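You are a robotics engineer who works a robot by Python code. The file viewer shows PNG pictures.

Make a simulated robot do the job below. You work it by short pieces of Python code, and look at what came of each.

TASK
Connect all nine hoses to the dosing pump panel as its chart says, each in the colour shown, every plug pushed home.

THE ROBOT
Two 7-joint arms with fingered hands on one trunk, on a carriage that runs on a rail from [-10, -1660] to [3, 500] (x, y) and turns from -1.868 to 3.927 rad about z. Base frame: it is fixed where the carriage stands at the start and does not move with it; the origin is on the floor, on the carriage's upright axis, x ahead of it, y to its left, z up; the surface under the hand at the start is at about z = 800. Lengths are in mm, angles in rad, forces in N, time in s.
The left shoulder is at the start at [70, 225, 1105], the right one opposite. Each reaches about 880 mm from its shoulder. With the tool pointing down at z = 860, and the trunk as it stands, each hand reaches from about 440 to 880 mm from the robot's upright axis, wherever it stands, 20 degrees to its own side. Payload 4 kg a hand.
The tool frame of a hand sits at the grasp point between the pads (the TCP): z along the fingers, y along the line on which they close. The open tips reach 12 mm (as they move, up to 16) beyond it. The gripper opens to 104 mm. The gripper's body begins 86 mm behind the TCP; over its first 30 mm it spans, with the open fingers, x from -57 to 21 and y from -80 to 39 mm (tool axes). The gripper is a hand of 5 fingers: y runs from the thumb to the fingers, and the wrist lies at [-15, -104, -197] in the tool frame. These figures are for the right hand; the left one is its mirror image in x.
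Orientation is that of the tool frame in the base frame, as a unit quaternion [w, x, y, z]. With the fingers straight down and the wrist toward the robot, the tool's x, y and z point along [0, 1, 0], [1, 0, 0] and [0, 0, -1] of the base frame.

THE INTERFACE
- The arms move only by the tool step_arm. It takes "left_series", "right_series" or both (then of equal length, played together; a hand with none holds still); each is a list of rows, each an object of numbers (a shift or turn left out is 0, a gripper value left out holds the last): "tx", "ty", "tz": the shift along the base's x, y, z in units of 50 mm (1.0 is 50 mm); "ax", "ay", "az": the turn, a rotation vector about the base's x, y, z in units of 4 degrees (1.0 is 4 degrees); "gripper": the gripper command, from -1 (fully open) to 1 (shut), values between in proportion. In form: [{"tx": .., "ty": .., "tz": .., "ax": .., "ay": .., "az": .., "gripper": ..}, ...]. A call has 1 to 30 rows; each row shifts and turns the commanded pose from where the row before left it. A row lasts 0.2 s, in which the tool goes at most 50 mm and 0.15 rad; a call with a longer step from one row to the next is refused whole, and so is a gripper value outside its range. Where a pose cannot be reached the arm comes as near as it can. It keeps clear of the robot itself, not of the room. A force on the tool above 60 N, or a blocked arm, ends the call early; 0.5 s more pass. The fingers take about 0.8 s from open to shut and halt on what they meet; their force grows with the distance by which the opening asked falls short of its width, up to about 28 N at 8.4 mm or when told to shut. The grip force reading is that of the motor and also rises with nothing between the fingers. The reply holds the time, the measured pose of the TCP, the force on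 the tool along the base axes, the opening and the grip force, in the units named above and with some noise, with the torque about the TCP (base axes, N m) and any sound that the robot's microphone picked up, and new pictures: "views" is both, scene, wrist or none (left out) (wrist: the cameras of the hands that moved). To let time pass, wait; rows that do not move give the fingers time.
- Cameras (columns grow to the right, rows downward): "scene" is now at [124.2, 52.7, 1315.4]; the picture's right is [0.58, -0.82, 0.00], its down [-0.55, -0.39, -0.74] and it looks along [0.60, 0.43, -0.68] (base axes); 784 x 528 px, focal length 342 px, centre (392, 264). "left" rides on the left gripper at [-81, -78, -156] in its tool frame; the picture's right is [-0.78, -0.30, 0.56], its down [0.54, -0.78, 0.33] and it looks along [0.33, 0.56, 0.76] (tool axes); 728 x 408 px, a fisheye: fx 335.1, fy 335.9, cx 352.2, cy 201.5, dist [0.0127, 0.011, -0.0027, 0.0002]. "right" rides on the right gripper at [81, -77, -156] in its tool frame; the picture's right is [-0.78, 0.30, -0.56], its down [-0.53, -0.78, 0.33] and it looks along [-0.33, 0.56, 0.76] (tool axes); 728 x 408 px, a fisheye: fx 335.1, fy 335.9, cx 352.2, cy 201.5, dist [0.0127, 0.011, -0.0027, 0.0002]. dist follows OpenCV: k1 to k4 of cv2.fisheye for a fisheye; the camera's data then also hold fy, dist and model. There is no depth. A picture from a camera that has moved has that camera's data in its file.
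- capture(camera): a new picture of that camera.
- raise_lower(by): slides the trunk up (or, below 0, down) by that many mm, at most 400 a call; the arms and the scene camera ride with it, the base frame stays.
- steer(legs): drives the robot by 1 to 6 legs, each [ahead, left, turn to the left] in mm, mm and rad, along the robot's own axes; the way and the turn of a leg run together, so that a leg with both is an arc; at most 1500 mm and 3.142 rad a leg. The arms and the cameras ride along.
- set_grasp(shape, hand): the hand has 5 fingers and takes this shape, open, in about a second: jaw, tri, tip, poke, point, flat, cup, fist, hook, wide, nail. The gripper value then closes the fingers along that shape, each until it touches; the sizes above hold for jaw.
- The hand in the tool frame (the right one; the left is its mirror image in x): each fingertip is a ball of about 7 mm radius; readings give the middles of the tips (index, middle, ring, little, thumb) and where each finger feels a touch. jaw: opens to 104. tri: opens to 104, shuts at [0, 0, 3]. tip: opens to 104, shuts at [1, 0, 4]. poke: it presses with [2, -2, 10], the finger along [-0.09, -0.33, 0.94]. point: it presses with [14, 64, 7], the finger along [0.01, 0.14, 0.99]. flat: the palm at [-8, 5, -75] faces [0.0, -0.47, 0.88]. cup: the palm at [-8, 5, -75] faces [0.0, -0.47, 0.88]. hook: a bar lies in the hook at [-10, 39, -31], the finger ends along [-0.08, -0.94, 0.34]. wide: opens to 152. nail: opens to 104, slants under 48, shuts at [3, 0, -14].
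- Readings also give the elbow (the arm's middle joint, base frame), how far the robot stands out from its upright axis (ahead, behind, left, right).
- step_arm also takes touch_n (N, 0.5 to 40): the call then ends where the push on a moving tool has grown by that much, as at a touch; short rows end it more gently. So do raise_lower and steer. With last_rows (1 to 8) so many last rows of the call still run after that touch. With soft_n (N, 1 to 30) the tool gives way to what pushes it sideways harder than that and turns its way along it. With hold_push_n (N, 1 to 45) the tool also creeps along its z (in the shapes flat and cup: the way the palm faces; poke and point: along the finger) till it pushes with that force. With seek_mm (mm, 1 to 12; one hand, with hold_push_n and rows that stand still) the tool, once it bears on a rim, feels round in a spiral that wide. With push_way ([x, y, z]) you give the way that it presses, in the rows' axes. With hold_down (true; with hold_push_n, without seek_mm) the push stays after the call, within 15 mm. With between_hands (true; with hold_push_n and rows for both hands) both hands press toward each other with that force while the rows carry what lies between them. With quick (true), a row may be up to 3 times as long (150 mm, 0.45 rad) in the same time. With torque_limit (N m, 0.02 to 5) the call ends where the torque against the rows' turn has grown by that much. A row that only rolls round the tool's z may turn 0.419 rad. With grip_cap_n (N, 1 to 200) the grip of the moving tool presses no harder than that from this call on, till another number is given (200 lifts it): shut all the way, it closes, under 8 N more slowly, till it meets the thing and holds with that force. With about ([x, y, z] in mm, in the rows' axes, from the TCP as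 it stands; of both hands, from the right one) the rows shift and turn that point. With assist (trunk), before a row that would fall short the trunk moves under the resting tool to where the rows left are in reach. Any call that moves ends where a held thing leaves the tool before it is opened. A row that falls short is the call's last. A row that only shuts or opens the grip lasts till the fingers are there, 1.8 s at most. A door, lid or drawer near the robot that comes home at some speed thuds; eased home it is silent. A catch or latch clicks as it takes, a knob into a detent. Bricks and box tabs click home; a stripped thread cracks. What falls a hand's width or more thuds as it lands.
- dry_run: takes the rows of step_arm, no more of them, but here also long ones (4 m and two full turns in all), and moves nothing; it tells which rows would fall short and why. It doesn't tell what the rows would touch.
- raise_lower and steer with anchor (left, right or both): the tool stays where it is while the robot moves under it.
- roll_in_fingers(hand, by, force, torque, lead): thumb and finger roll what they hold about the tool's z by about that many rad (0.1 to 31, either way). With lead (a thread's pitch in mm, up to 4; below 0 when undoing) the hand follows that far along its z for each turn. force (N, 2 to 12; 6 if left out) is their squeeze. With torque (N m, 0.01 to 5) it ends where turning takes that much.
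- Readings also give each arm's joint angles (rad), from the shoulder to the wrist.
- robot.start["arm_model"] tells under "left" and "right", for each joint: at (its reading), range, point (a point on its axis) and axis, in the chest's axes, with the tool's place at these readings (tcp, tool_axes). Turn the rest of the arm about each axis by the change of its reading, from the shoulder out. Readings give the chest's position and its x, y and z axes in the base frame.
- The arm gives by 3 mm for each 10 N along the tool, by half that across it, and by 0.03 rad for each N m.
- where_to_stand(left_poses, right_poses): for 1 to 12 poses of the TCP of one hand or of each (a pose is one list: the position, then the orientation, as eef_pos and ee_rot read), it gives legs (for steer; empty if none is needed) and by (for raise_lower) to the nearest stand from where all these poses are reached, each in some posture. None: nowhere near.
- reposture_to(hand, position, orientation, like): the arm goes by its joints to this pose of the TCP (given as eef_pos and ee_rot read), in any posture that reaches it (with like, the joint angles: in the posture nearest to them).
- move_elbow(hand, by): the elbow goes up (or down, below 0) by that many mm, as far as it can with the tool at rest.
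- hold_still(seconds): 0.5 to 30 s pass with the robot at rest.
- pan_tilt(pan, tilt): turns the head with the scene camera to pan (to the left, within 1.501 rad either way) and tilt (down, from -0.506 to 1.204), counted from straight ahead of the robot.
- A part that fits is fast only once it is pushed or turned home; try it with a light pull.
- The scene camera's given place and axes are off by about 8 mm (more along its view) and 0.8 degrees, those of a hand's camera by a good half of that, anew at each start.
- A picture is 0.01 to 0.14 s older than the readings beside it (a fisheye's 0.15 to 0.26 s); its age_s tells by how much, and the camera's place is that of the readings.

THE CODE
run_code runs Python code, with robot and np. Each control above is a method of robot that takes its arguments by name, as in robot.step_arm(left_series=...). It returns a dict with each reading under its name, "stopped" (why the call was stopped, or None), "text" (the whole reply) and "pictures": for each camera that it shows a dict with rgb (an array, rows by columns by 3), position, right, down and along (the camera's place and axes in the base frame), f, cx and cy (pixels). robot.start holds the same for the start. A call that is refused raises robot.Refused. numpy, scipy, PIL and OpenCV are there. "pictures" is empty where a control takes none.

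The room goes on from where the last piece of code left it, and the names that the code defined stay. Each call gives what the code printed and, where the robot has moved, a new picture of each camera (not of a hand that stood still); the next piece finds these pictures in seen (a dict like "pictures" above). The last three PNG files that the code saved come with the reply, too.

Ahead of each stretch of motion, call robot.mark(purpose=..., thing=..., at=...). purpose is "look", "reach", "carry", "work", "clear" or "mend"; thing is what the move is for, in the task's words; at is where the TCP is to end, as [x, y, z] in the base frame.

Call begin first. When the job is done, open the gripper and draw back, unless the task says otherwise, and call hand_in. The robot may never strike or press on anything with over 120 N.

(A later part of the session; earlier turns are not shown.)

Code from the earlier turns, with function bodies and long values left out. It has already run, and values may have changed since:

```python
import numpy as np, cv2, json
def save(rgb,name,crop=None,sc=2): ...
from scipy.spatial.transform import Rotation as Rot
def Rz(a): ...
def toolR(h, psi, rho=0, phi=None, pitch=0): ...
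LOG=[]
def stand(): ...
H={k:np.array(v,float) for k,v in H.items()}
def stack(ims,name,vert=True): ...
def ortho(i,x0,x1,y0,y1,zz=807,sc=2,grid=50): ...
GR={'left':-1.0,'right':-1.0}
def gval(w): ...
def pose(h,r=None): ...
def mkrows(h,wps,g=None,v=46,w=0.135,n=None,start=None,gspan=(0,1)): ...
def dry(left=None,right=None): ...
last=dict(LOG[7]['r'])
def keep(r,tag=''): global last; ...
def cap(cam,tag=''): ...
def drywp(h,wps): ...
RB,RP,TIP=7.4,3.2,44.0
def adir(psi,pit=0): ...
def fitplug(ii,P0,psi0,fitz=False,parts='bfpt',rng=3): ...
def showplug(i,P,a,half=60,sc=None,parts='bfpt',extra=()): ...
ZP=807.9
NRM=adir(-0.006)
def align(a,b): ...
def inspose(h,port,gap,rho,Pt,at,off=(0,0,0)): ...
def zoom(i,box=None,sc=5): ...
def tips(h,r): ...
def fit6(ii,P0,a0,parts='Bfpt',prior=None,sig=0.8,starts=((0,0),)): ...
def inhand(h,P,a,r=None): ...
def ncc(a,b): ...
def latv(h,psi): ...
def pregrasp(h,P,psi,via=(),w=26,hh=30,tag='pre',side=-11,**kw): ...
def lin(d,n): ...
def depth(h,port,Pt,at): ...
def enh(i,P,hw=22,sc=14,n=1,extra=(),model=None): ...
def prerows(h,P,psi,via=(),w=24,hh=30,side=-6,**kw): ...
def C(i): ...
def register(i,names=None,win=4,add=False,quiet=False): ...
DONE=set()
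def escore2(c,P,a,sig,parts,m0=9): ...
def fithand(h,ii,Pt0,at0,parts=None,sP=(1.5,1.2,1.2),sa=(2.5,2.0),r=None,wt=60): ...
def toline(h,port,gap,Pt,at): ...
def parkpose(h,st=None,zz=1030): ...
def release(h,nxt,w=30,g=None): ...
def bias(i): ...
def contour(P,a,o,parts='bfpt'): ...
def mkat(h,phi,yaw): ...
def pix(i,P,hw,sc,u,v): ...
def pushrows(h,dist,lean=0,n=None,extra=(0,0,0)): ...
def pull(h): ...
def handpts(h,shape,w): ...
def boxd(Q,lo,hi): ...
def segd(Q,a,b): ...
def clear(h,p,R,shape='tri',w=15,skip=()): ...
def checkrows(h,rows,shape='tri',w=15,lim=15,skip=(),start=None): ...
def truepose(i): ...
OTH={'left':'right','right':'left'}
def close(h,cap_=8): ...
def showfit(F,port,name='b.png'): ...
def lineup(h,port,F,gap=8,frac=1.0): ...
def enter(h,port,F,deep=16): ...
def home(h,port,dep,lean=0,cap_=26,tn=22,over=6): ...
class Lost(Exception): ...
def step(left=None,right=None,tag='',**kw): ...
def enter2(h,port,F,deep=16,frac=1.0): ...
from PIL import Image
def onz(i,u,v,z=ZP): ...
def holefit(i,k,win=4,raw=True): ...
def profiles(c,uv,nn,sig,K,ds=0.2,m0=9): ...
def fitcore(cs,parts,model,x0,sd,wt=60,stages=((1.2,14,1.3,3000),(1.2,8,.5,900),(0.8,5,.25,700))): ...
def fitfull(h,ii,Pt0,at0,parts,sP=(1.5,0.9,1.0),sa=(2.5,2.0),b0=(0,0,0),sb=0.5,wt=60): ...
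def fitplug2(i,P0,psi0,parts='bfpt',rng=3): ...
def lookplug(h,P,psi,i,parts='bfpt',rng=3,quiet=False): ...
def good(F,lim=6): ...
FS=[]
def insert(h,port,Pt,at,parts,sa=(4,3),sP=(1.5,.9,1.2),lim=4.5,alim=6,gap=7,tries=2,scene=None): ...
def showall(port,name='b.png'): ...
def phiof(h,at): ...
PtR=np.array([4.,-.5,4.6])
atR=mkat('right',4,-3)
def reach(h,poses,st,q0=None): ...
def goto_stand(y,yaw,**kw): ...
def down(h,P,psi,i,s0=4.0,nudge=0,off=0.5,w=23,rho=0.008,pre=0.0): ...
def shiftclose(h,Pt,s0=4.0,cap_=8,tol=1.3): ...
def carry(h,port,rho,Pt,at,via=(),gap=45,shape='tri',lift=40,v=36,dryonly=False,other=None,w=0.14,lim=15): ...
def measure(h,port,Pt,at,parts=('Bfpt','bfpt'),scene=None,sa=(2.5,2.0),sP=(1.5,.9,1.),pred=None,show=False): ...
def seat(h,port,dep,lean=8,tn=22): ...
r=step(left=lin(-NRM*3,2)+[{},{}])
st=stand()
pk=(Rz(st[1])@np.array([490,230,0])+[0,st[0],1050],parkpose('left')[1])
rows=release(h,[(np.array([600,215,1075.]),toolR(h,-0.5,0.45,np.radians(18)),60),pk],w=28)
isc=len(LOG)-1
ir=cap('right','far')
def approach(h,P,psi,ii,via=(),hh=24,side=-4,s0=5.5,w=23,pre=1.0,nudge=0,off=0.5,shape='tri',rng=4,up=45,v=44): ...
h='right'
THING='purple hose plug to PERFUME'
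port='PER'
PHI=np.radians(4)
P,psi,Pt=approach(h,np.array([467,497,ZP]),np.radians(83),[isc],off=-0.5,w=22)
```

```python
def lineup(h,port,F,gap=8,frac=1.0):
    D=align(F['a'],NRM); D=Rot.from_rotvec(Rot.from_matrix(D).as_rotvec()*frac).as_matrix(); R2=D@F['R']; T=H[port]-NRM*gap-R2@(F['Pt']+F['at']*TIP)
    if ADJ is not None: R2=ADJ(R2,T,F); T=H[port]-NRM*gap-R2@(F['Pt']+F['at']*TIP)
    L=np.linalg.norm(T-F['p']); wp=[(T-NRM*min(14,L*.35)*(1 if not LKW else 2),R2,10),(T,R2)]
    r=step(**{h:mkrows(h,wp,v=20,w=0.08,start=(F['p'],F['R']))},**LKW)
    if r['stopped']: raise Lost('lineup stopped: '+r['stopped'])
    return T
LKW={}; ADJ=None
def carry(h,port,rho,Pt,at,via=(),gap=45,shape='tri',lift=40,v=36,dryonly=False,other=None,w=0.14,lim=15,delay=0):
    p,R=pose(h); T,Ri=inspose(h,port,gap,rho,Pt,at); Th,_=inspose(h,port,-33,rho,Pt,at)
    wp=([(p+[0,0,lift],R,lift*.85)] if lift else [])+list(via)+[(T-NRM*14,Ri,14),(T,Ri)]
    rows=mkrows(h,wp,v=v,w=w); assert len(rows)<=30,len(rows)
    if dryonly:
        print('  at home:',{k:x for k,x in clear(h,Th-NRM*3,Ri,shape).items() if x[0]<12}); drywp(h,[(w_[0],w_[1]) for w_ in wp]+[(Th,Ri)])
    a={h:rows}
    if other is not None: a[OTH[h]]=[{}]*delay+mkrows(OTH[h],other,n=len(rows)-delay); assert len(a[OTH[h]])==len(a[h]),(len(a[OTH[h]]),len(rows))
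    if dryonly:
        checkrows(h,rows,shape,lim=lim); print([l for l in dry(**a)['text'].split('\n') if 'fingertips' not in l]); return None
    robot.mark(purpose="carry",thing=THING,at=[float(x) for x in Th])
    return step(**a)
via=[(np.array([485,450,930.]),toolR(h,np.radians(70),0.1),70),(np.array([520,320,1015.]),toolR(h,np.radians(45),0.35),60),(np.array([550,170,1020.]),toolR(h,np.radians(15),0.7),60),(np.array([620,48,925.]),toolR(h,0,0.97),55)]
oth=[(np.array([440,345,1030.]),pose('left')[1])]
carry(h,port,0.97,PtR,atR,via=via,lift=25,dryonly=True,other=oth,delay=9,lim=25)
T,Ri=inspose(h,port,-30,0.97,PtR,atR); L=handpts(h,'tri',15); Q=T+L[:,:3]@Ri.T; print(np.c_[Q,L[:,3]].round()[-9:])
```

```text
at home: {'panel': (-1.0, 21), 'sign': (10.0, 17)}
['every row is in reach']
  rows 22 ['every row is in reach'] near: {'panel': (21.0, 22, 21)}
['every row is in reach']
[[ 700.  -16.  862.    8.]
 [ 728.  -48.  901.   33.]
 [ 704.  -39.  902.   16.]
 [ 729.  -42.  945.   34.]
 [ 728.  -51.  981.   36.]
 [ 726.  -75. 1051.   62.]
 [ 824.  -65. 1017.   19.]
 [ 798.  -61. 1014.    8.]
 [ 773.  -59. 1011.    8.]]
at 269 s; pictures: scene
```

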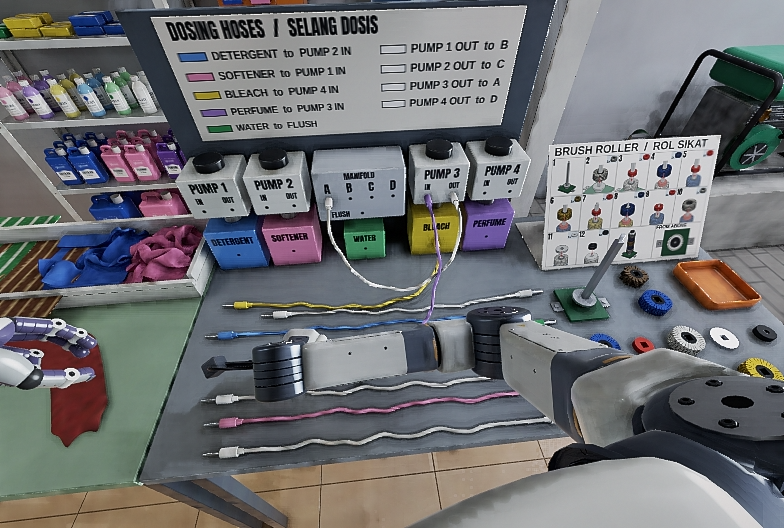

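```python
def shiftclose(h,Pt,s0=4.0,cap_=8,tol=1.3,dz=0.0):
    p,R=pose(h); at0=mkat(h,np.degrees(PHI),0); a=R@at0; s_=Pt@at0; ds=s_-s0; d=a*ds*(abs(ds)>tol)+R[:,1]*np.clip(Pt[1]+0.5,-2,2)*(abs(Pt[1]+.5)>2.5); d[2]=0
    rows=lin(d+[0,0,-dz],2) if np.linalg.norm(d)>0.5 else (lin(np.array([0,0,-dz]),1) if dz else [])
    r=step(**{h:rows+[dict(gripper=1.0)]},grip_cap_n=cap_); i=cap(h,'shut'); register(i,win=6,quiet=True); p,R=truepose(i)
    P0=p+a*(s_-d@a)-R[:,1]*.5
    P,psi,sc_=fitplug2(i,P0,np.arctan2(a[1],a[0]),parts='Bfpt',rng=1.5); Pt=R.T@(P-p); at=R.T@adir(psi); print('  held',Pt,at,'s %.1f sc %.2f'%(Pt@at0,sc_))
    return r.get(h+'_touch'),Pt,at
def adjPER(R2,T,F):
    cy=(T+R2@[82,-87,-163])[1]; d=(cy+65)/165; print('  cam y',cy); return Rot.from_rotvec(NRM*d).as_matrix()@R2
tc,Pt,at=shiftclose(h,Pt,s0=4.0,dz=0.8); print(tc)
dep=None; FS.clear(); LKW=dict(touch_n=4); ADJ=adjPER
try:
    assert tc and tc[0] and tc[1] and tc[4]
    Pt=np.array([Pt[0],-0.5,4.4]); at=mkat(h,3,-2)
    r=carry(h,port,0.97,Pt,at,via=via,lift=25,other=oth,delay=9)
    if r is not None and not r['stopped']:
        dep,F=insert(h,port,Pt,at,('Bfpt','bfpt'),sa=(3,2.5),gap=8,tries=1,lim=3.5)
finally: showall(port); LKW={}; ADJ=None
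```

```text
right t 270.9 p [464.9, 491.1, 811.9] F [0.7, -0.3, 1.9] T [-0.04, 0.01, -0.01] w 11.5 gf 8.2 q [ 0.75  0.28 -1.32  1.77  0.16 -1.72  1.7 ] elb [385.5, 151.8, 986.8] stop: None
    ['right_touch: [[9.3, 8.5, 3.6], [-10.1, 9.3, 6.4], -, -, [-0.2, -6.6, 3.8]]', "right joints allow a turn about the tool's z of: [0.524, -1.571]"]
  held [ 4.68 -0.27  3.53] [ 1.   -0.04  0.07] s 4.9 sc 0.34
[[9.3, 8.5, 3.6], [-10.1, 9.3, 6.4], None, None, [-0.2, -6.6, 3.8]]
left t 275.8 p [439.7, 344.6, 1030.1] F [0.2, -0.9, 0.0] T [0.02, 0.02, 0.01] w 30.9 gf 0.0 q [ 0.99  0.1  -1.25  2.15  0.34 -1.8   1.89] elb [258.9, 678.4, 1041.8] stop: None
    ['right_touch: [[9.4, 8.2, 4.4], [-6.8, 6.9, 3.5], -, -, [0.2, -6.6, 3.7]]', "left joints allow a turn about the tool's z of: [4.014, -1.047]", "right joints allow a turn about the tool's z of: [0.698, -0.873]"]
right t 275.8 p [673.8, 27.5, 853.4] F [-0.8, 0.3, 0.3] T [-0.06, 0.0, 0.0] w 10.5 gf 7.7 q [ 0.96  1.25 -1.28  1.14  1.86 -1.16  1.73] elb [349.8, -119.8, 1156.4] stop: None
    ['right_touch: [[9.4, 8.2, 4.4], [-6.8, 6.9, 3.5], -, -, [0.2, -6.6, 3.7]]', "left joints allow a turn about the tool's z of: [4.014, -1.047]", "right joints allow a turn about the tool's z of: [0.698, -0.873]"]
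  reg 142 right ['PER'] shift [-0.3   1.12  0.62] rot [-0.32 -0.1  -0.17] rms 0.03
  fit [ 4.12 -1.07  3.18  3.21  2.    0.49  0.31  0.21] sc [0.44 0.28]
  t 275.8 tip-hole [-46.26  -0.54  -0.58] axis err deg [-2.14 -3.24]
  cam y -60.063569195099866
right t 277.9 p [712.0, 26.9, 851.8] F [0.1, -0.9, -0.2] T [-0.01, 0.01, 0.01] w 12.2 gf 8.2 q [ 0.99  1.13 -1.24  0.91  1.87 -1.19  1.56] elb [376.8, -90.8, 1141.4] stop: None
    ['right_touch: [[8.4, 7.8, 4.2], [-7.5, 7.9, 3.9], -, -, [-0.7, -7.0, 4.0]]', "right joints allow a turn about the tool's z of: [0.524, -2.094]"]
  no holes in 144
  pred-read [0.2  0.84 0.21]
  fit [ 4.9  -1.1   2.43  3.18  1.01  1.4   0.42  1.18] sc [0.39 0.2 ]
  t 277.9 tip-hole [-6.07 -0.58  1.97] axis err deg [0.57 0.7 ]
right t 280.4 p [730.8, 28.4, 850.9] F [0.3, -1.2, 0.9] T [0.02, 0.0, 0.01] w 12.4 gf 8.0 q [ 1.03  1.05 -1.23  0.77  1.85 -1.23  1.53] elb [394.5, -69.4, 1136.0] stop: stopped in row 8 (right hand): the force on the tool changed by as much as was asked; the commanded pose now lies on the row's line, as far along as the tool got
    ['right_touch: [[7.5, 6.9, 4.3], [-8.6, 7.1, 4.1], -, -, [-1.2, -6.3, 4.1]]', "right joints allow a turn about the tool's z of: [0.349, -1.92]", "stopped in row 8 (right hand): the force on the tool changed by as much as was asked; the commanded pose now lies on the row's line, as far along as the tool got"]
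  depth 12.7
at 280 s; pictures: scene, right, left, b.png
```

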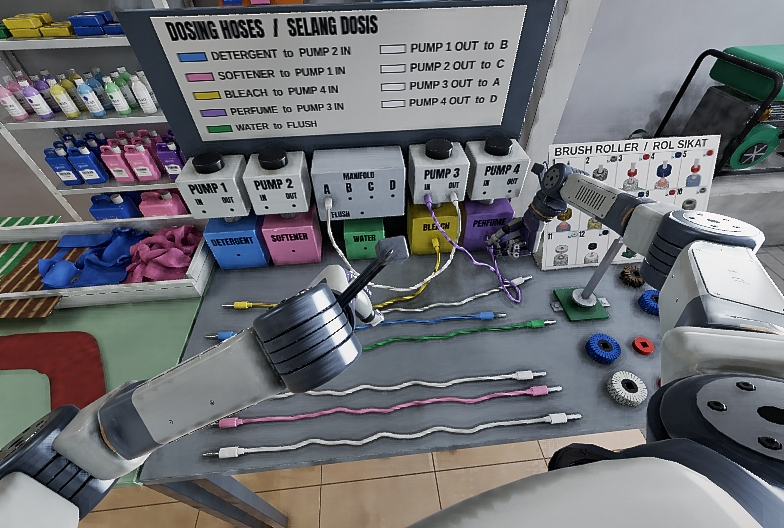

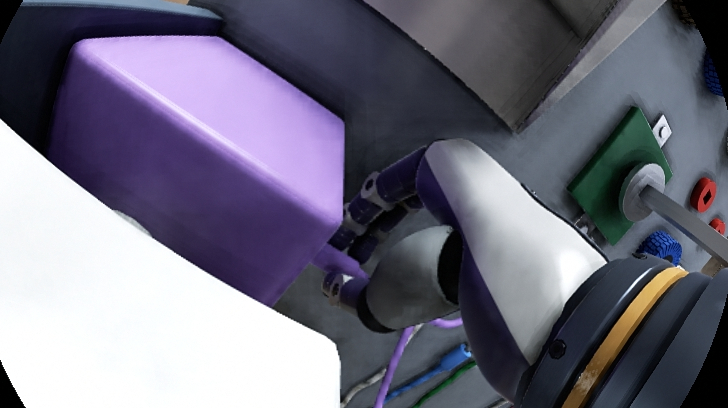

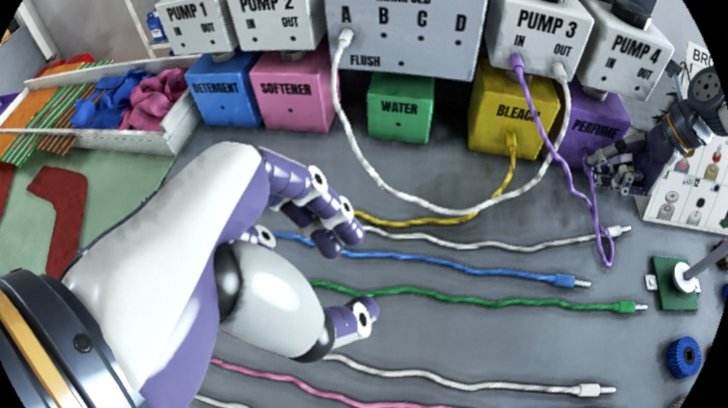

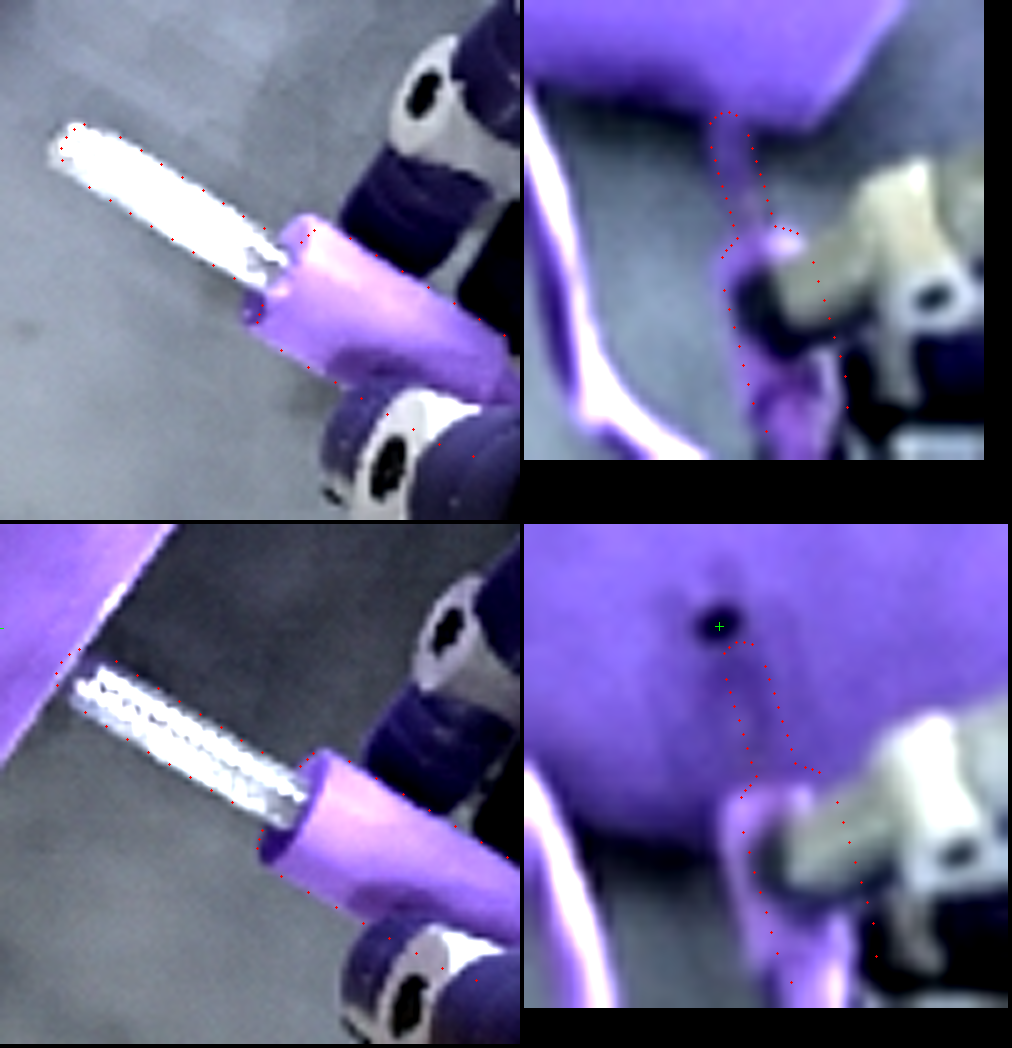

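```python
def seat(h,port,dep,lean=9,tn=20,over=14,cap_=26):
    if lean:
        step(**{h:pushrows(h,2.0,lean,n=4)[:2]},grip_cap_n=7); dep+=1
    return home(h,port,dep,0,cap_,tn,over=over)
def pull(h):
    f=-np.array(last[h+'_ft_force'])@NRM
    d=max(f,0)*0.45+5.5
    r=step(**{h:lin(-NRM*d,4)+[{},{}]}); F=np.array(r[h+'_mean force'])@NRM; print('  pull force %.1f'%F); return F
sn=seat(h,port,dep)
if sn: pf=pull(h)
```

```text
right t 281.2 p [730.5, 28.8, 850.5] F [-3.1, -1.1, 1.3] T [-0.02, 0.02, 0.05] w 11.7 gf 7.2 q [ 0.95  1.16 -1.22  0.99  1.85 -1.04  1.72] elb [367.6, -96.5, 1140.9] stop: None
    ['right_touch: [[8.3, 6.6, 4.5], [-9.0, 7.3, 2.3], -, -, [-1.2, -7.2, 4.3]]', "right joints allow a turn about the tool's z of: [0.524, -0.873]"]
right t 283.5 p [738.2, 24.4, 850.6] F [-6.9, -2.1, 4.3] T [-0.02, 0.1, 0.0] w 9.2 gf 26.2 q [ 0.97  1.12 -1.21  0.92  1.84 -1.07  1.7 ] elb [374.2, -92.2, 1134.8] stop: stopped in row 9 (right hand): the force on the tool changed by as much as was asked; the commanded pose now lies on the row's line, as far along as the tool got
    ['right_touch: [[6.7, 5.3, 5.8], [-8.6, 7.4, 3.9], -, -, [-7.5, -6.2, 3.0]]', "right joints allow a turn about the tool's z of: [0.524, -2.094]", "stopped in row 9 (right hand): the force on the tool changed by as much as was asked; the commanded pose now lies on the row's line, as far along as the tool got"]
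  no snap
at 284 s; pictures: scene, right
```

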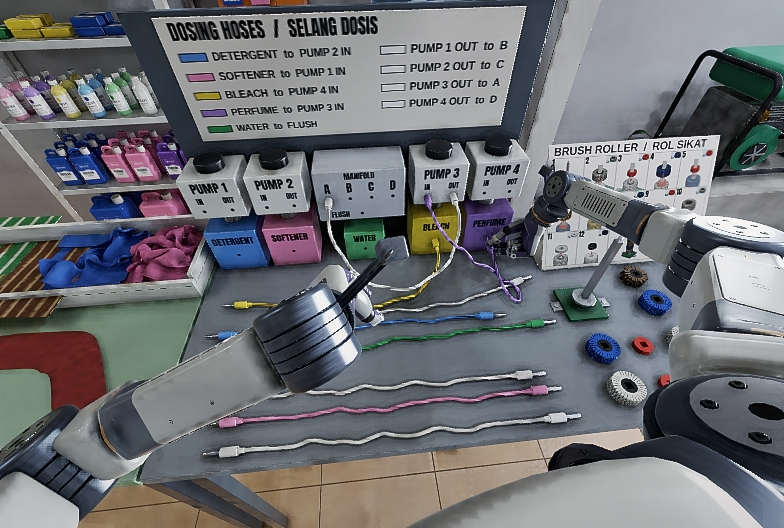

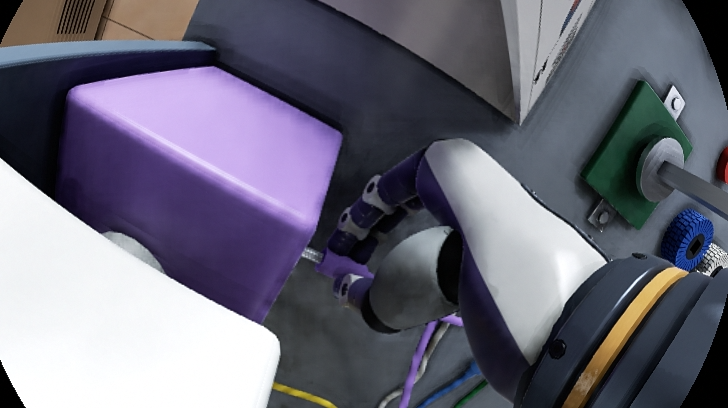

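```python
ir=cap('right','jam'); il=cap('left','jam'); isc=cap('scene','jam')
register(ir,win=6); register(il,win=3); register(isc,win=3)
print(last['right_ft_force'],last['right_eef_pos'],last['right_fingertips'])
Pm=H[port]-NRM*(TIP-15)
stack([enh(ir,Pm+NRM*5,40,7,extra=[H[port],H[port]-NRM*10,H[port]-NRM*20,H[port]-NRM*30,H[port]-NRM*40]),enh(il,Pm,28,10,extra=[H[port],H[port]-NRM*15,H[port]-NRM*43]),enh(isc,Pm,28,10,extra=[H[port],H[port]-NRM*15,H[port]-NRM*43])],'a.png',False)
p,R=pose(h); print('tool axis',R@mkat(h,12,0), R@mkat(h,3,0))
```

```text
no holes in 146
  reg 147 left ['1I', '1O', '2I', '2O', 'B', 'C', 'D', 'F', '4I', '4O', 'DET', 'SOF', 'WAT'] shift [-0.3   0.22 -0.81] rot [-0.97  0.62 -1.36] rms 0.06
  reg 148 scene ['1I', '1O', '2I', '2O', 'B', 'C', 'D', 'F', '4I', '4O', 'DET', 'SOF', 'WAT'] shift [-0.22 -0.14  0.24] rot [0.03 0.07 0.41] rms 0.08
[-6.9, -2.1, 4.3] [738.2, 24.4, 850.6] [[6.1, 10.8, 3.2], [-8.9, 9.9, 3.3], [-24.6, -4.5, -65.0], [-36.6, -5.7, -69.8], [-7.3, -11.6, 1.7]]
tool axis [ 1.   -0.    0.01] [ 0.99 -0.13  0.1 ]
at 284 s; pictures: a.png
```

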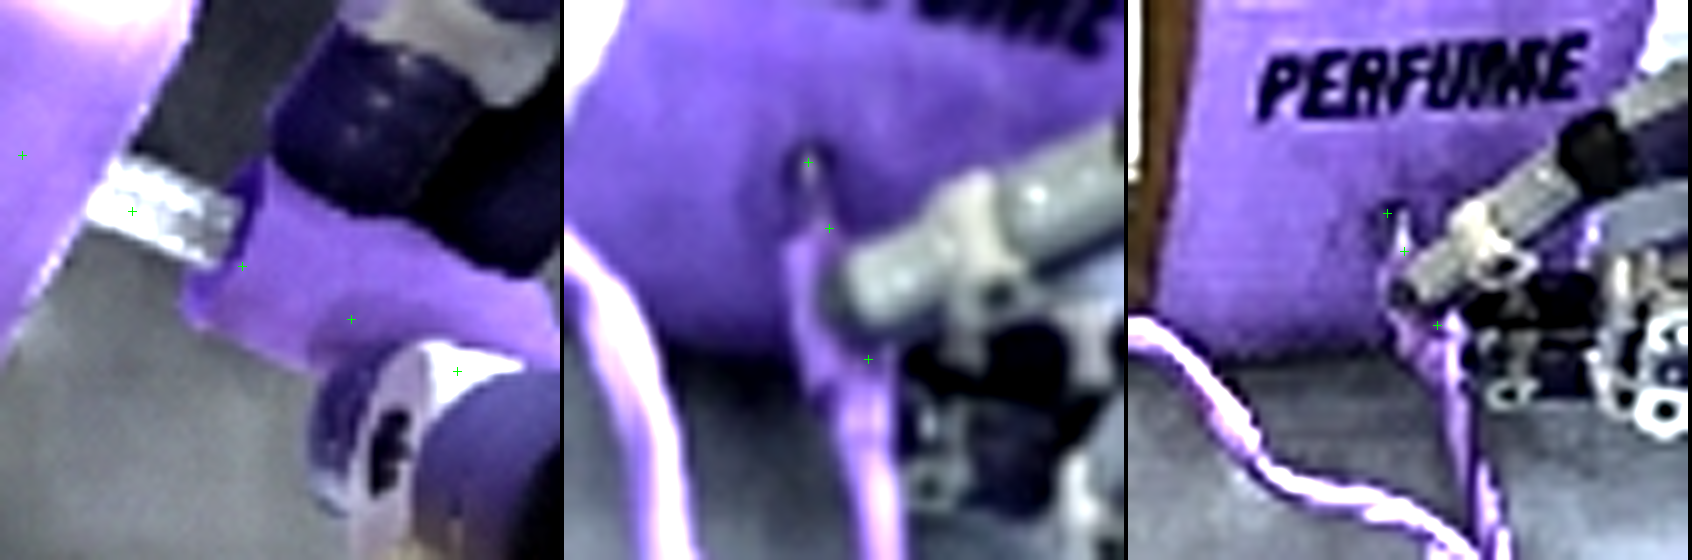

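```python
r=step(right=lin(np.array([-3.0,-0.8,2.2]),2)+[dict(gripper=1.0)]*3,grip_cap_n=10); print(r['right_mean force'],r['right_fingertips'])
ir=cap('right','jam'); il=cap('left','jam'); register(il,win=3)
stack([enh(ir,Pm+NRM*5,40,7,extra=[H[port],H[port]-NRM*10,H[port]-NRM*20,H[port]-NRM*30,H[port]-NRM*40]),enh(il,Pm,28,10,n=3,model=(H[port]-NRM*(TIP-12),NRM))],'a.png',False)
```

```text
right t 285.0 p [735.8, 24.9, 852.7] F [-4.3, -1.8, 0.9] T [-0.03, 0.05, -0.01] w 10.6 gf 10.8 q [ 0.96  1.14 -1.21  0.96  1.83 -1.06  1.72] elb [370.6, -95.8, 1138.1] stop: None
    ['left_mean force: [0.04, -0.01, -0.22]', 'right_mean force: [-3.96, -2.18, 0.38]', 'right_touch: [[7.9, 7.1, 6.6], [-9.5, 7.7, 5.2], -, -, [-6.0, -6.0, 3.9]]', "right joints allow a turn about the tool's z of: [0.524, -2.094]"]
[-3.96, -2.18, 0.38] [[7.4, 11.1, 3.0], [-9.0, 13.4, 2.5], [-24.6, -4.5, -65.0], [-36.6, -5.7, -69.8], [-5.9, -10.5, 2.8]]
  reg 150 left ['1I', '1O', '2I', '2O', 'B', 'C', 'D', 'F', '4I', '4O', 'DET', 'SOF', 'WAT'] shift [0.35 0.45 0.44] rot [ 0.47 -0.18 -0.53] rms 0.08
at 285 s; pictures: scene, a.png
```

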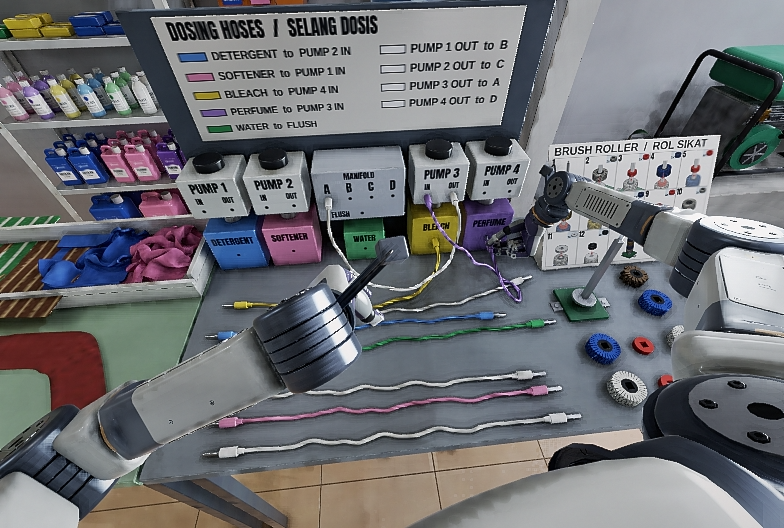

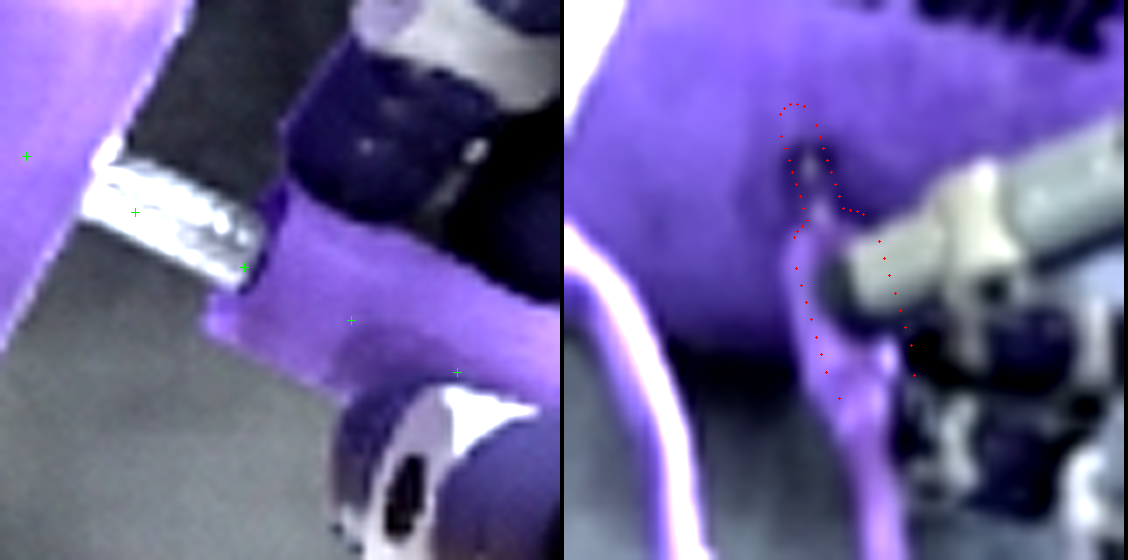

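```python
r=step(right=lin(np.array([-1.0,-2.6,0.4]),2)+[dict(gripper=1.0)]*2); print(r['right_mean force'])
r=step(right=pushrows(h,14,0),touch_n=12,grip_cap_n=24); print(r['right_fingertips'])
ir=cap('right','jam'); il=cap('left','jam'); register(il,win=3)
stack([enh(ir,Pm+NRM*5,40,7,extra=[H[port],H[port]-NRM*10,H[port]-NRM*20,H[port]-NRM*30,H[port]-NRM*40]),enh(il,Pm,28,10,model=(H[port]-NRM*(TIP-12),NRM))],'a.png',False)
```

```text
right t 285.9 p [735.2, 25.3, 854.1] F [-1.5, -0.2, -0.5] T [0.03, 0.05, -0.01] w 10.1 gf 10.0 q [ 0.96  1.14 -1.21  0.96  1.84 -1.06  1.71] elb [371.4, -96.8, 1139.8] stop: None
    ['left_mean force: [-0.31, -0.21, 0.01]', 'right_mean force: [-1.84, -0.45, 0.53]', 'right_touch: [[8.3, 7.1, 6.1], [-9.5, 7.6, 5.2], -, -, [-4.9, -6.2, 4.5]]', "right joints allow a turn about the tool's z of: [0.524, -2.094]"]
[-1.84, -0.45, 0.53]
right t 288.1 p [748.8, 16.7, 856.8] F [-1.0, -2.3, 2.9] T [-0.01, 0.0, 0.03] w 4.0 gf 17.6 q [ 0.99  1.1  -1.19  0.86  1.83 -1.09  1.67] elb [382.4, -84.5, 1137.8] stop: stopped in row 6 (right hand): the held thing left the tool; the commanded pose is now the measured one
    ["right joints allow a turn about the tool's z of: [0.349, -2.094]", 'stopped in row 6 (right hand): the held thing left the tool; the commanded pose is now the measured one']
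Traceback (most recent call last):
  File "code108", line 2, in <module>
    r=step(right=pushrows(h,14,0),touch_n=12,grip_cap_n=24); print(r['right_fingertips'])
  File "code76", line 6, in step
    if r['stopped'] and 'left the tool' in r['stopped']: raise Lost(r['stopped'])
                                                         ^^^^^^^^^^^^^^^^^^^^^^^^
Lost: stopped in row 6 (right hand): the held thing left the tool; the commanded pose is now the measured one
at 288 s; pictures: scene, right
```

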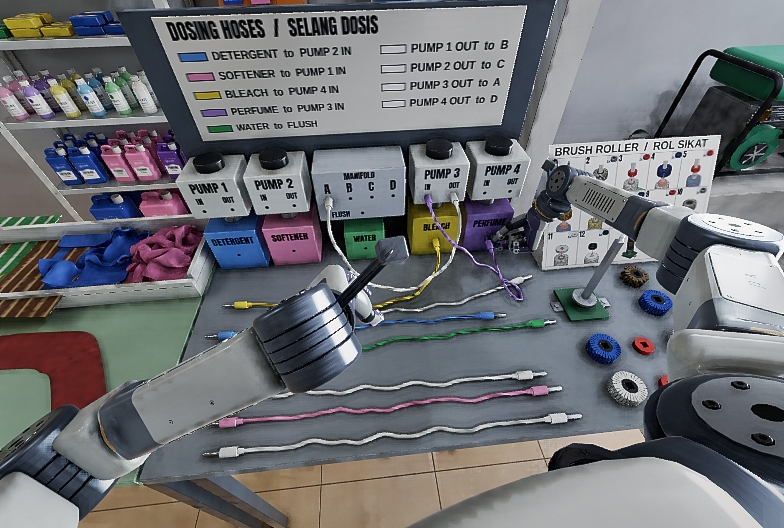

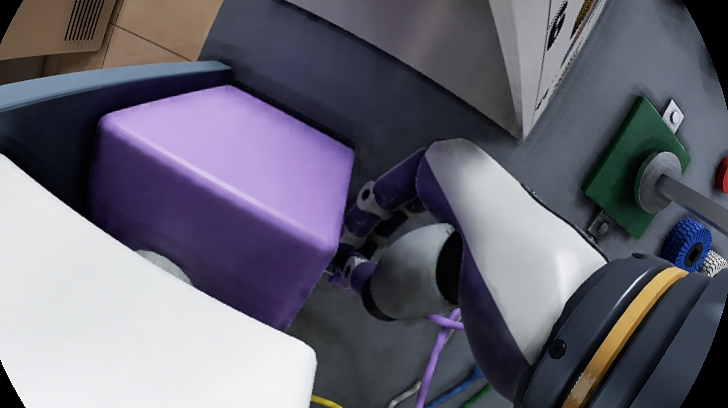

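```python
ir=cap('right','jam'); il=cap('left','jam'); isc=cap('scene','jam'); register(il,win=3); register(isc,win=3)
print(last['right_ft_force'],last['right_wrist_torque'],last['right_eef_pos'],last['right_fingertips'])
p,R=pose(h); print('cam',p+R@[82,-87,-163],C(ir)['position'])
stack([enh(ir,Pm+NRM*5,40,7,extra=[H[port],H[port]-NRM*10,H[port]-NRM*20,H[port]-NRM*30,H[port]-NRM*40]),enh(il,Pm,28,10,n=3,model=(H[port]-NRM*(TIP-12),NRM)),enh(isc,Pm,28,10,n=3,model=(H[port]-NRM*(TIP-12),NRM))],'a.png',False)
save(C(isc)['rgb'],'b.png',(470,130,620,310),6)
```

```text
reg 152 left ['1I', '1O', '2I', '2O', 'B', 'C', 'D', 'F', '4I', '4O', 'DET', 'SOF', 'WAT'] shift [ 0.4  -0.1   0.36] rot [ 0.6  -0.19  0.09] rms 0.07
  reg 153 scene ['1I', '1O', '2I', '2O', 'B', 'C', 'D', 'F', '4I', '4O', 'DET', 'SOF', 'WAT'] shift [ 0.37 -0.35 -0.09] rot [-0.03  0.14  0.59] rms 0.08
[-1.0, -2.3, 2.9] [-0.01, 0.0, 0.03] [748.8, 16.7, 856.8] [[7.3, -0.2, 0.0], [-9.2, 10.0, 3.8], [-24.9, -6.4, -62.8], [-35.5, -7.2, -68.4], [-4.2, 1.8, -1.1]]
cam [ 790.38  -83.58 1027.32] [ 788.48  -83.13 1017.3 ]
at 289 s; pictures: a.png, b.png
```

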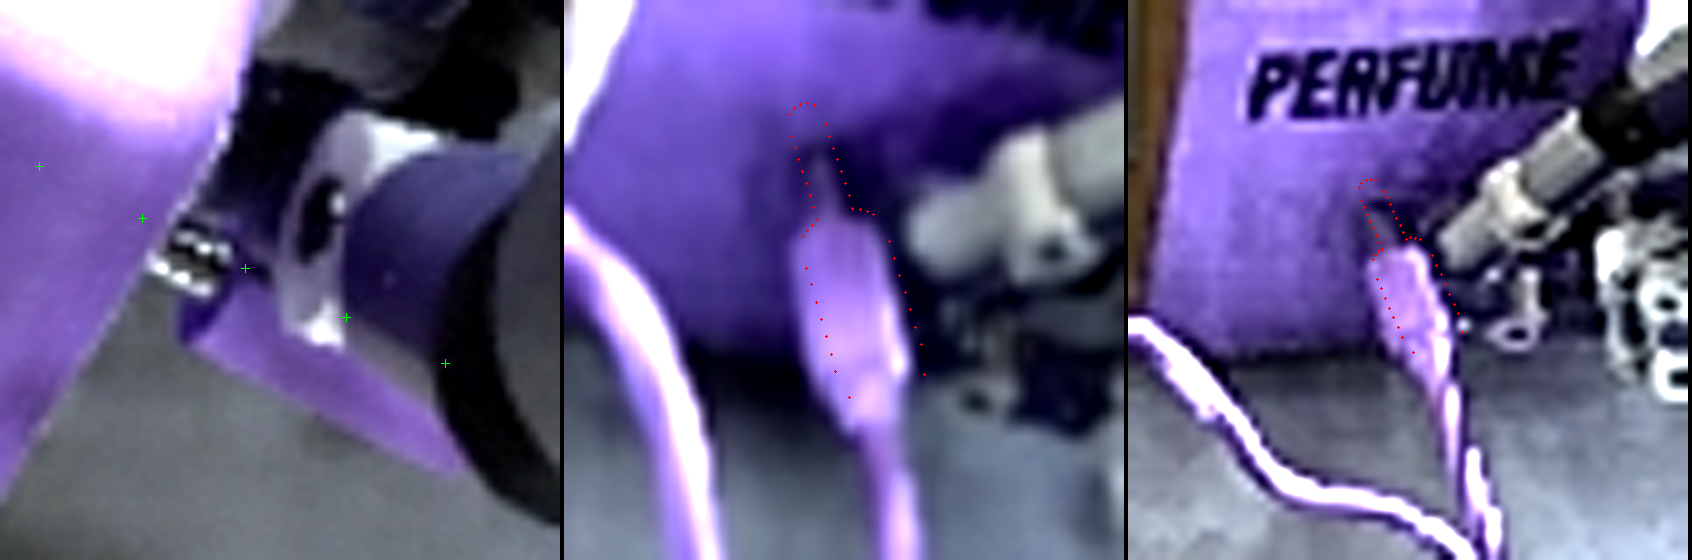

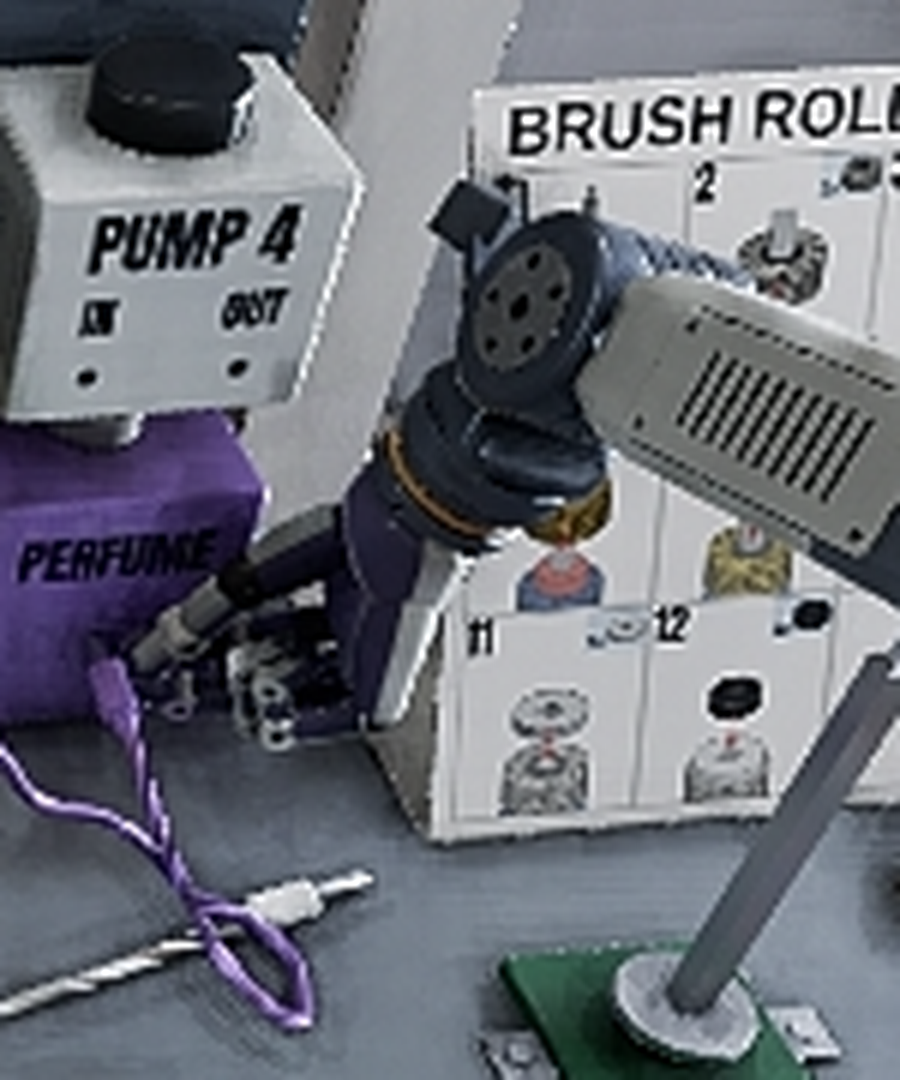

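```python
def fitin(port,ii,parts,dep0=11.5,sd=(3,4,4,.6,.6)):
    def model(x,j):
        a=np.array([1,np.radians(x[1])+NRM[1],np.radians(x[2])]); a/=np.linalg.norm(a); return H[port]+[0,x[3],x[4]]-a*(TIP-x[0]),a
    x,s=fitcore([C(i) for i in ii],parts,model,np.array([dep0,0,0,0,0.]),np.array(sd,float),stages=((1.0,8,1.2,3000),(0.8,5,.4,900),(0.7,4,.2,700))); print('  in port: depth,tilt y,z,off',x,s); return model(x,0)+(x,)
Pp,ap,x=fitin(port,[il,isc],['b','b']); print(Pp,ap)
stack([enh(il,Pm,28,10,model=(Pp,ap)),enh(isc,Pm,28,10,model=(Pp,ap)),enh(ir,Pm+NRM*5,40,7,model=(Pp,ap))],'a.png',False)
Rn=toolR(h,-0.006,0.98,np.radians(7)); Tn=(Pp+H[port]-NRM*(TIP-x[0]))/2-Rn@np.array([5.3,-0.3,1.2]); print(Tn,Tn+Rn@[82,-87,-163],{k:v for k,v in clear(h,Tn+NRM*21,Rn,'tri').items() if v[0]<20})
```

```text
in port: depth,tilt y,z,off [13.37 -4.65  0.35  0.24 -0.08] [0.55 0.66]
[737.96  33.44 851.18] [ 1.   -0.09  0.01]
[732.5   31.49 851.37] [ 793.45  -63.08 1019.3 ] {'panel': (-1.0, 0), 'sign': (12.0, 22)}
at 289 s; pictures: a.png
```

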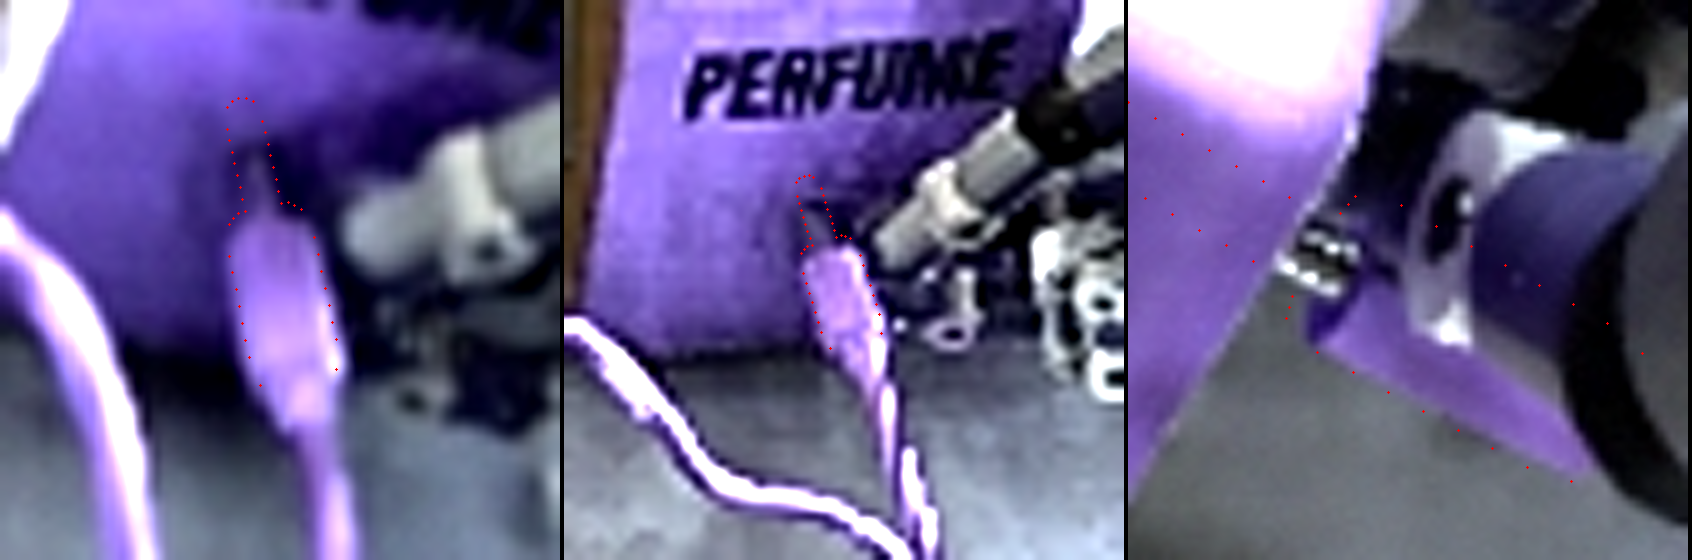

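```python
robot.mark(purpose="mend",thing="purple hose plug in PERFUME (fingers slid off)",at=[float(v) for v in Tn+NRM*20])
p,R=pose(h); Tn=Tn-NRM*1.2+[0,-0.8,0]
rows=[dict(gripper=gval(20),ty=-0.01),dict(gripper=gval(26))]; GR[h]=gval(26)
rows+=mkrows(h,[(np.array([Tn[0]+2,p[1]+1,p[2]-0.5]),R,6),(Tn,Rn)],v=9,w=0.06)
r=step(right=rows,touch_n=6)
ir=cap('right','re'); il=cap('left','re'); isc=cap('scene','re'); register(il,win=3); register(isc,win=3)
Pp,ap,x=fitin(port,[il,isc],['b','b'],dep0=12); p,R=pose(h); print('plug in tool by readings',R.T@(Pp-p))
Fx=fitfull(h,[ir],R.T@(Pp-p),R.T@ap,['bf'],sP=(2,2,1.5),sa=(1,1))
stack([enh(il,Pm,28,10,model=(Pp,ap)),enh(isc,Pm,28,10,model=(Pp,ap)),enh(ir,Pm+NRM*5,40,7,model=(Fx['P'],Fx['a']))],'a.png',False)
```

```text
right t 292.3 p [732.5, 31.3, 850.6] F [0.0, 0.3, 0.1] T [-0.03, 0.03, 0.02] w 24.2 gf 0.0 q [ 1.    1.08 -1.2   0.87  1.81 -1.18  1.64] elb [385.3, -81.3, 1134.8] stop: None
    ["right joints allow a turn about the tool's z of: [0.349, -2.094]"]
  reg 155 left ['1I', '1O', '2I', '2O', 'B', 'C', 'D', 'F', '4I', '4O', 'DET', 'SOF', 'WAT', 'PER'] shift [ 0.02  0.24 -0.32] rot [ 0.21 -0.18 -0.06] rms 0.09
  reg 156 scene ['1I', '1O', '2I', '2O', 'B', 'C', 'D', 'F', '4I', '4O', 'DET', 'SOF', 'WAT'] shift [ 0.2  -0.16 -0.01] rot [-0.04  0.02  0.26] rms 0.08
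  in port: depth,tilt y,z,off [ 5.56 -2.05  0.43 -0.37  0.25] [0.41 0.47]
plug in tool by readings [-2.41 -0.93 -0.36]
  fit [-0.55  0.99  0.25  5.11  0.43  0.02  0.01  0.  ] sc [0.34]
at 292 s; pictures: scene, right, a.png
```

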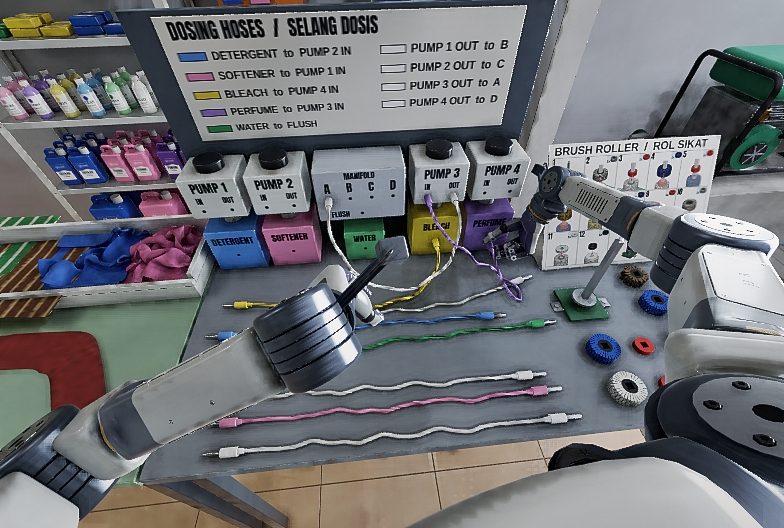

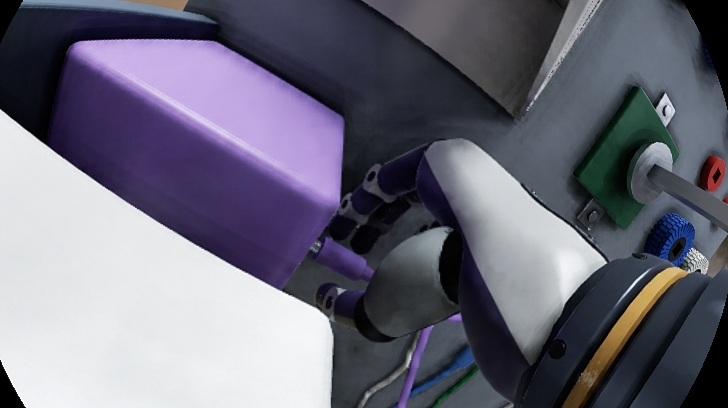

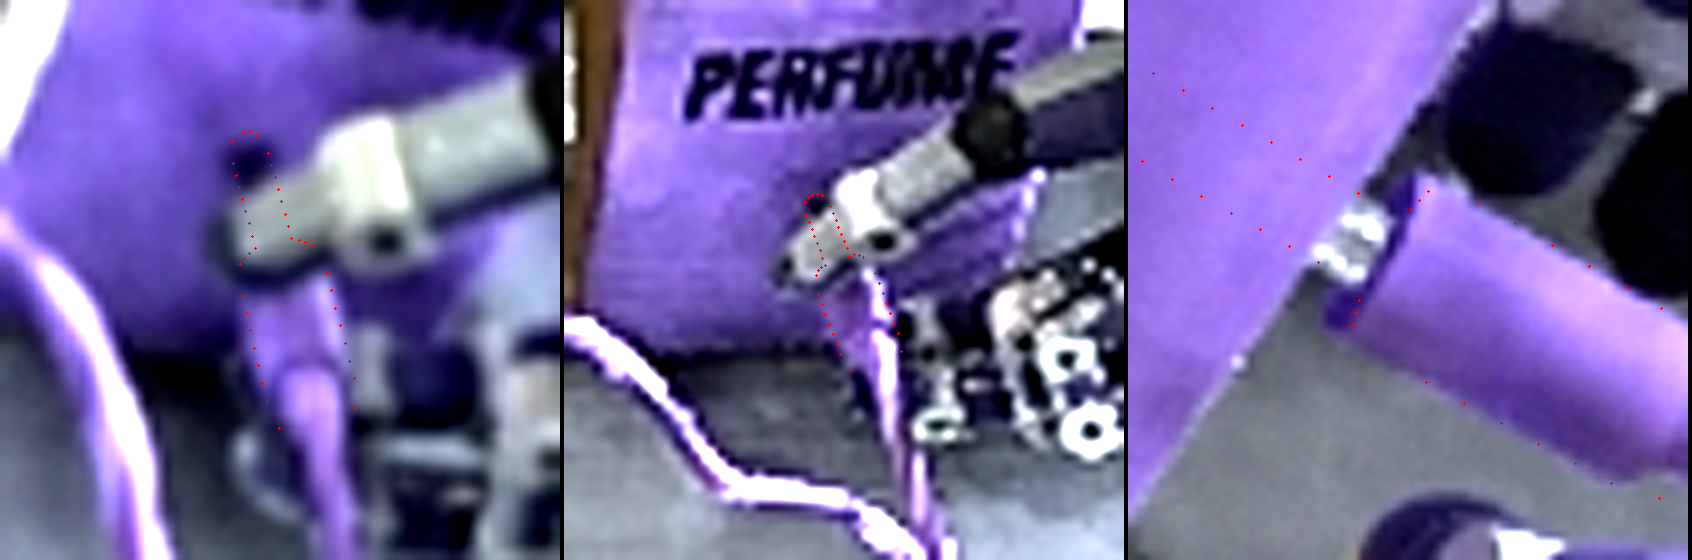

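```python
p,R=pose(h)
r=step(right=lin(-NRM*4+R[:,1]*1.2,2)+[dict(gripper=1.0),dict(gripper=1.0),dict(gripper=1.0)],grip_cap_n=26); print(r['right_mean force'],r['right_fingertips'])
ir=cap('right','re'); il=cap('left','re'); isc=cap('scene','re'); register(il,win=3,quiet=True); register(isc,win=3,quiet=True)
Pp,ap,x=fitin(port,[il,isc],['r','r'],dep0=10.5,sd=(1,4,4,.5,.5)); p,R=pose(h)
Fx=fitfull(h,[ir],np.array([5,-.3,1.]),mkat(h,7,0),['Bf'],sP=(2,1,1.2),sa=(2,2)); print(Fx['P'],Fx['a'])
stack([enh(il,Pm,28,10,model=(Pp,ap)),enh(isc,Pm,28,10,model=(Pp,ap)),enh(ir,Pm+NRM*5,40,7,model=(Fx['P'],Fx['a']))],'a.png',False)
```

```text
right t 294.4 p [726.7, 31.5, 848.9] F [-2.8, 0.9, -0.4] T [0.03, 0.12, -0.05] w 6.7 gf 25.8 q [ 0.98  1.1  -1.2   0.89  1.82 -1.17  1.66] elb [382.6, -84.9, 1137.1] stop: None
    ['left_mean force: [0.04, 0.01, 0.04]', 'right_mean force: [-1.31, -0.07, -0.3]', 'right_touch: [[12.0, 8.0, 2.6], [-4.7, 7.1, 1.6], -, -, [3.1, -4.6, 1.3]]', "right joints allow a turn about the tool's z of: [0.349, -2.094]"]
[-1.31, -0.07, -0.3] [[11.8, 12.0, 4.1], [-7.4, 10.0, 2.7], [-24.8, -6.9, -59.7], [-35.9, -7.6, -66.1], [1.5, -9.8, 1.8]]
  in port: depth,tilt y,z,off [11.08 -8.21 -7.21  0.26  0.02] [0.34 0.32]
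  fit [ 5.49  1.41 -0.26  6.45  0.98  0.01 -0.04  0.  ] sc [0.4]
[732.12  29.87 848.21] [ 1.   -0.02 -0.01]
at 294 s; pictures: scene, right, a.png
```

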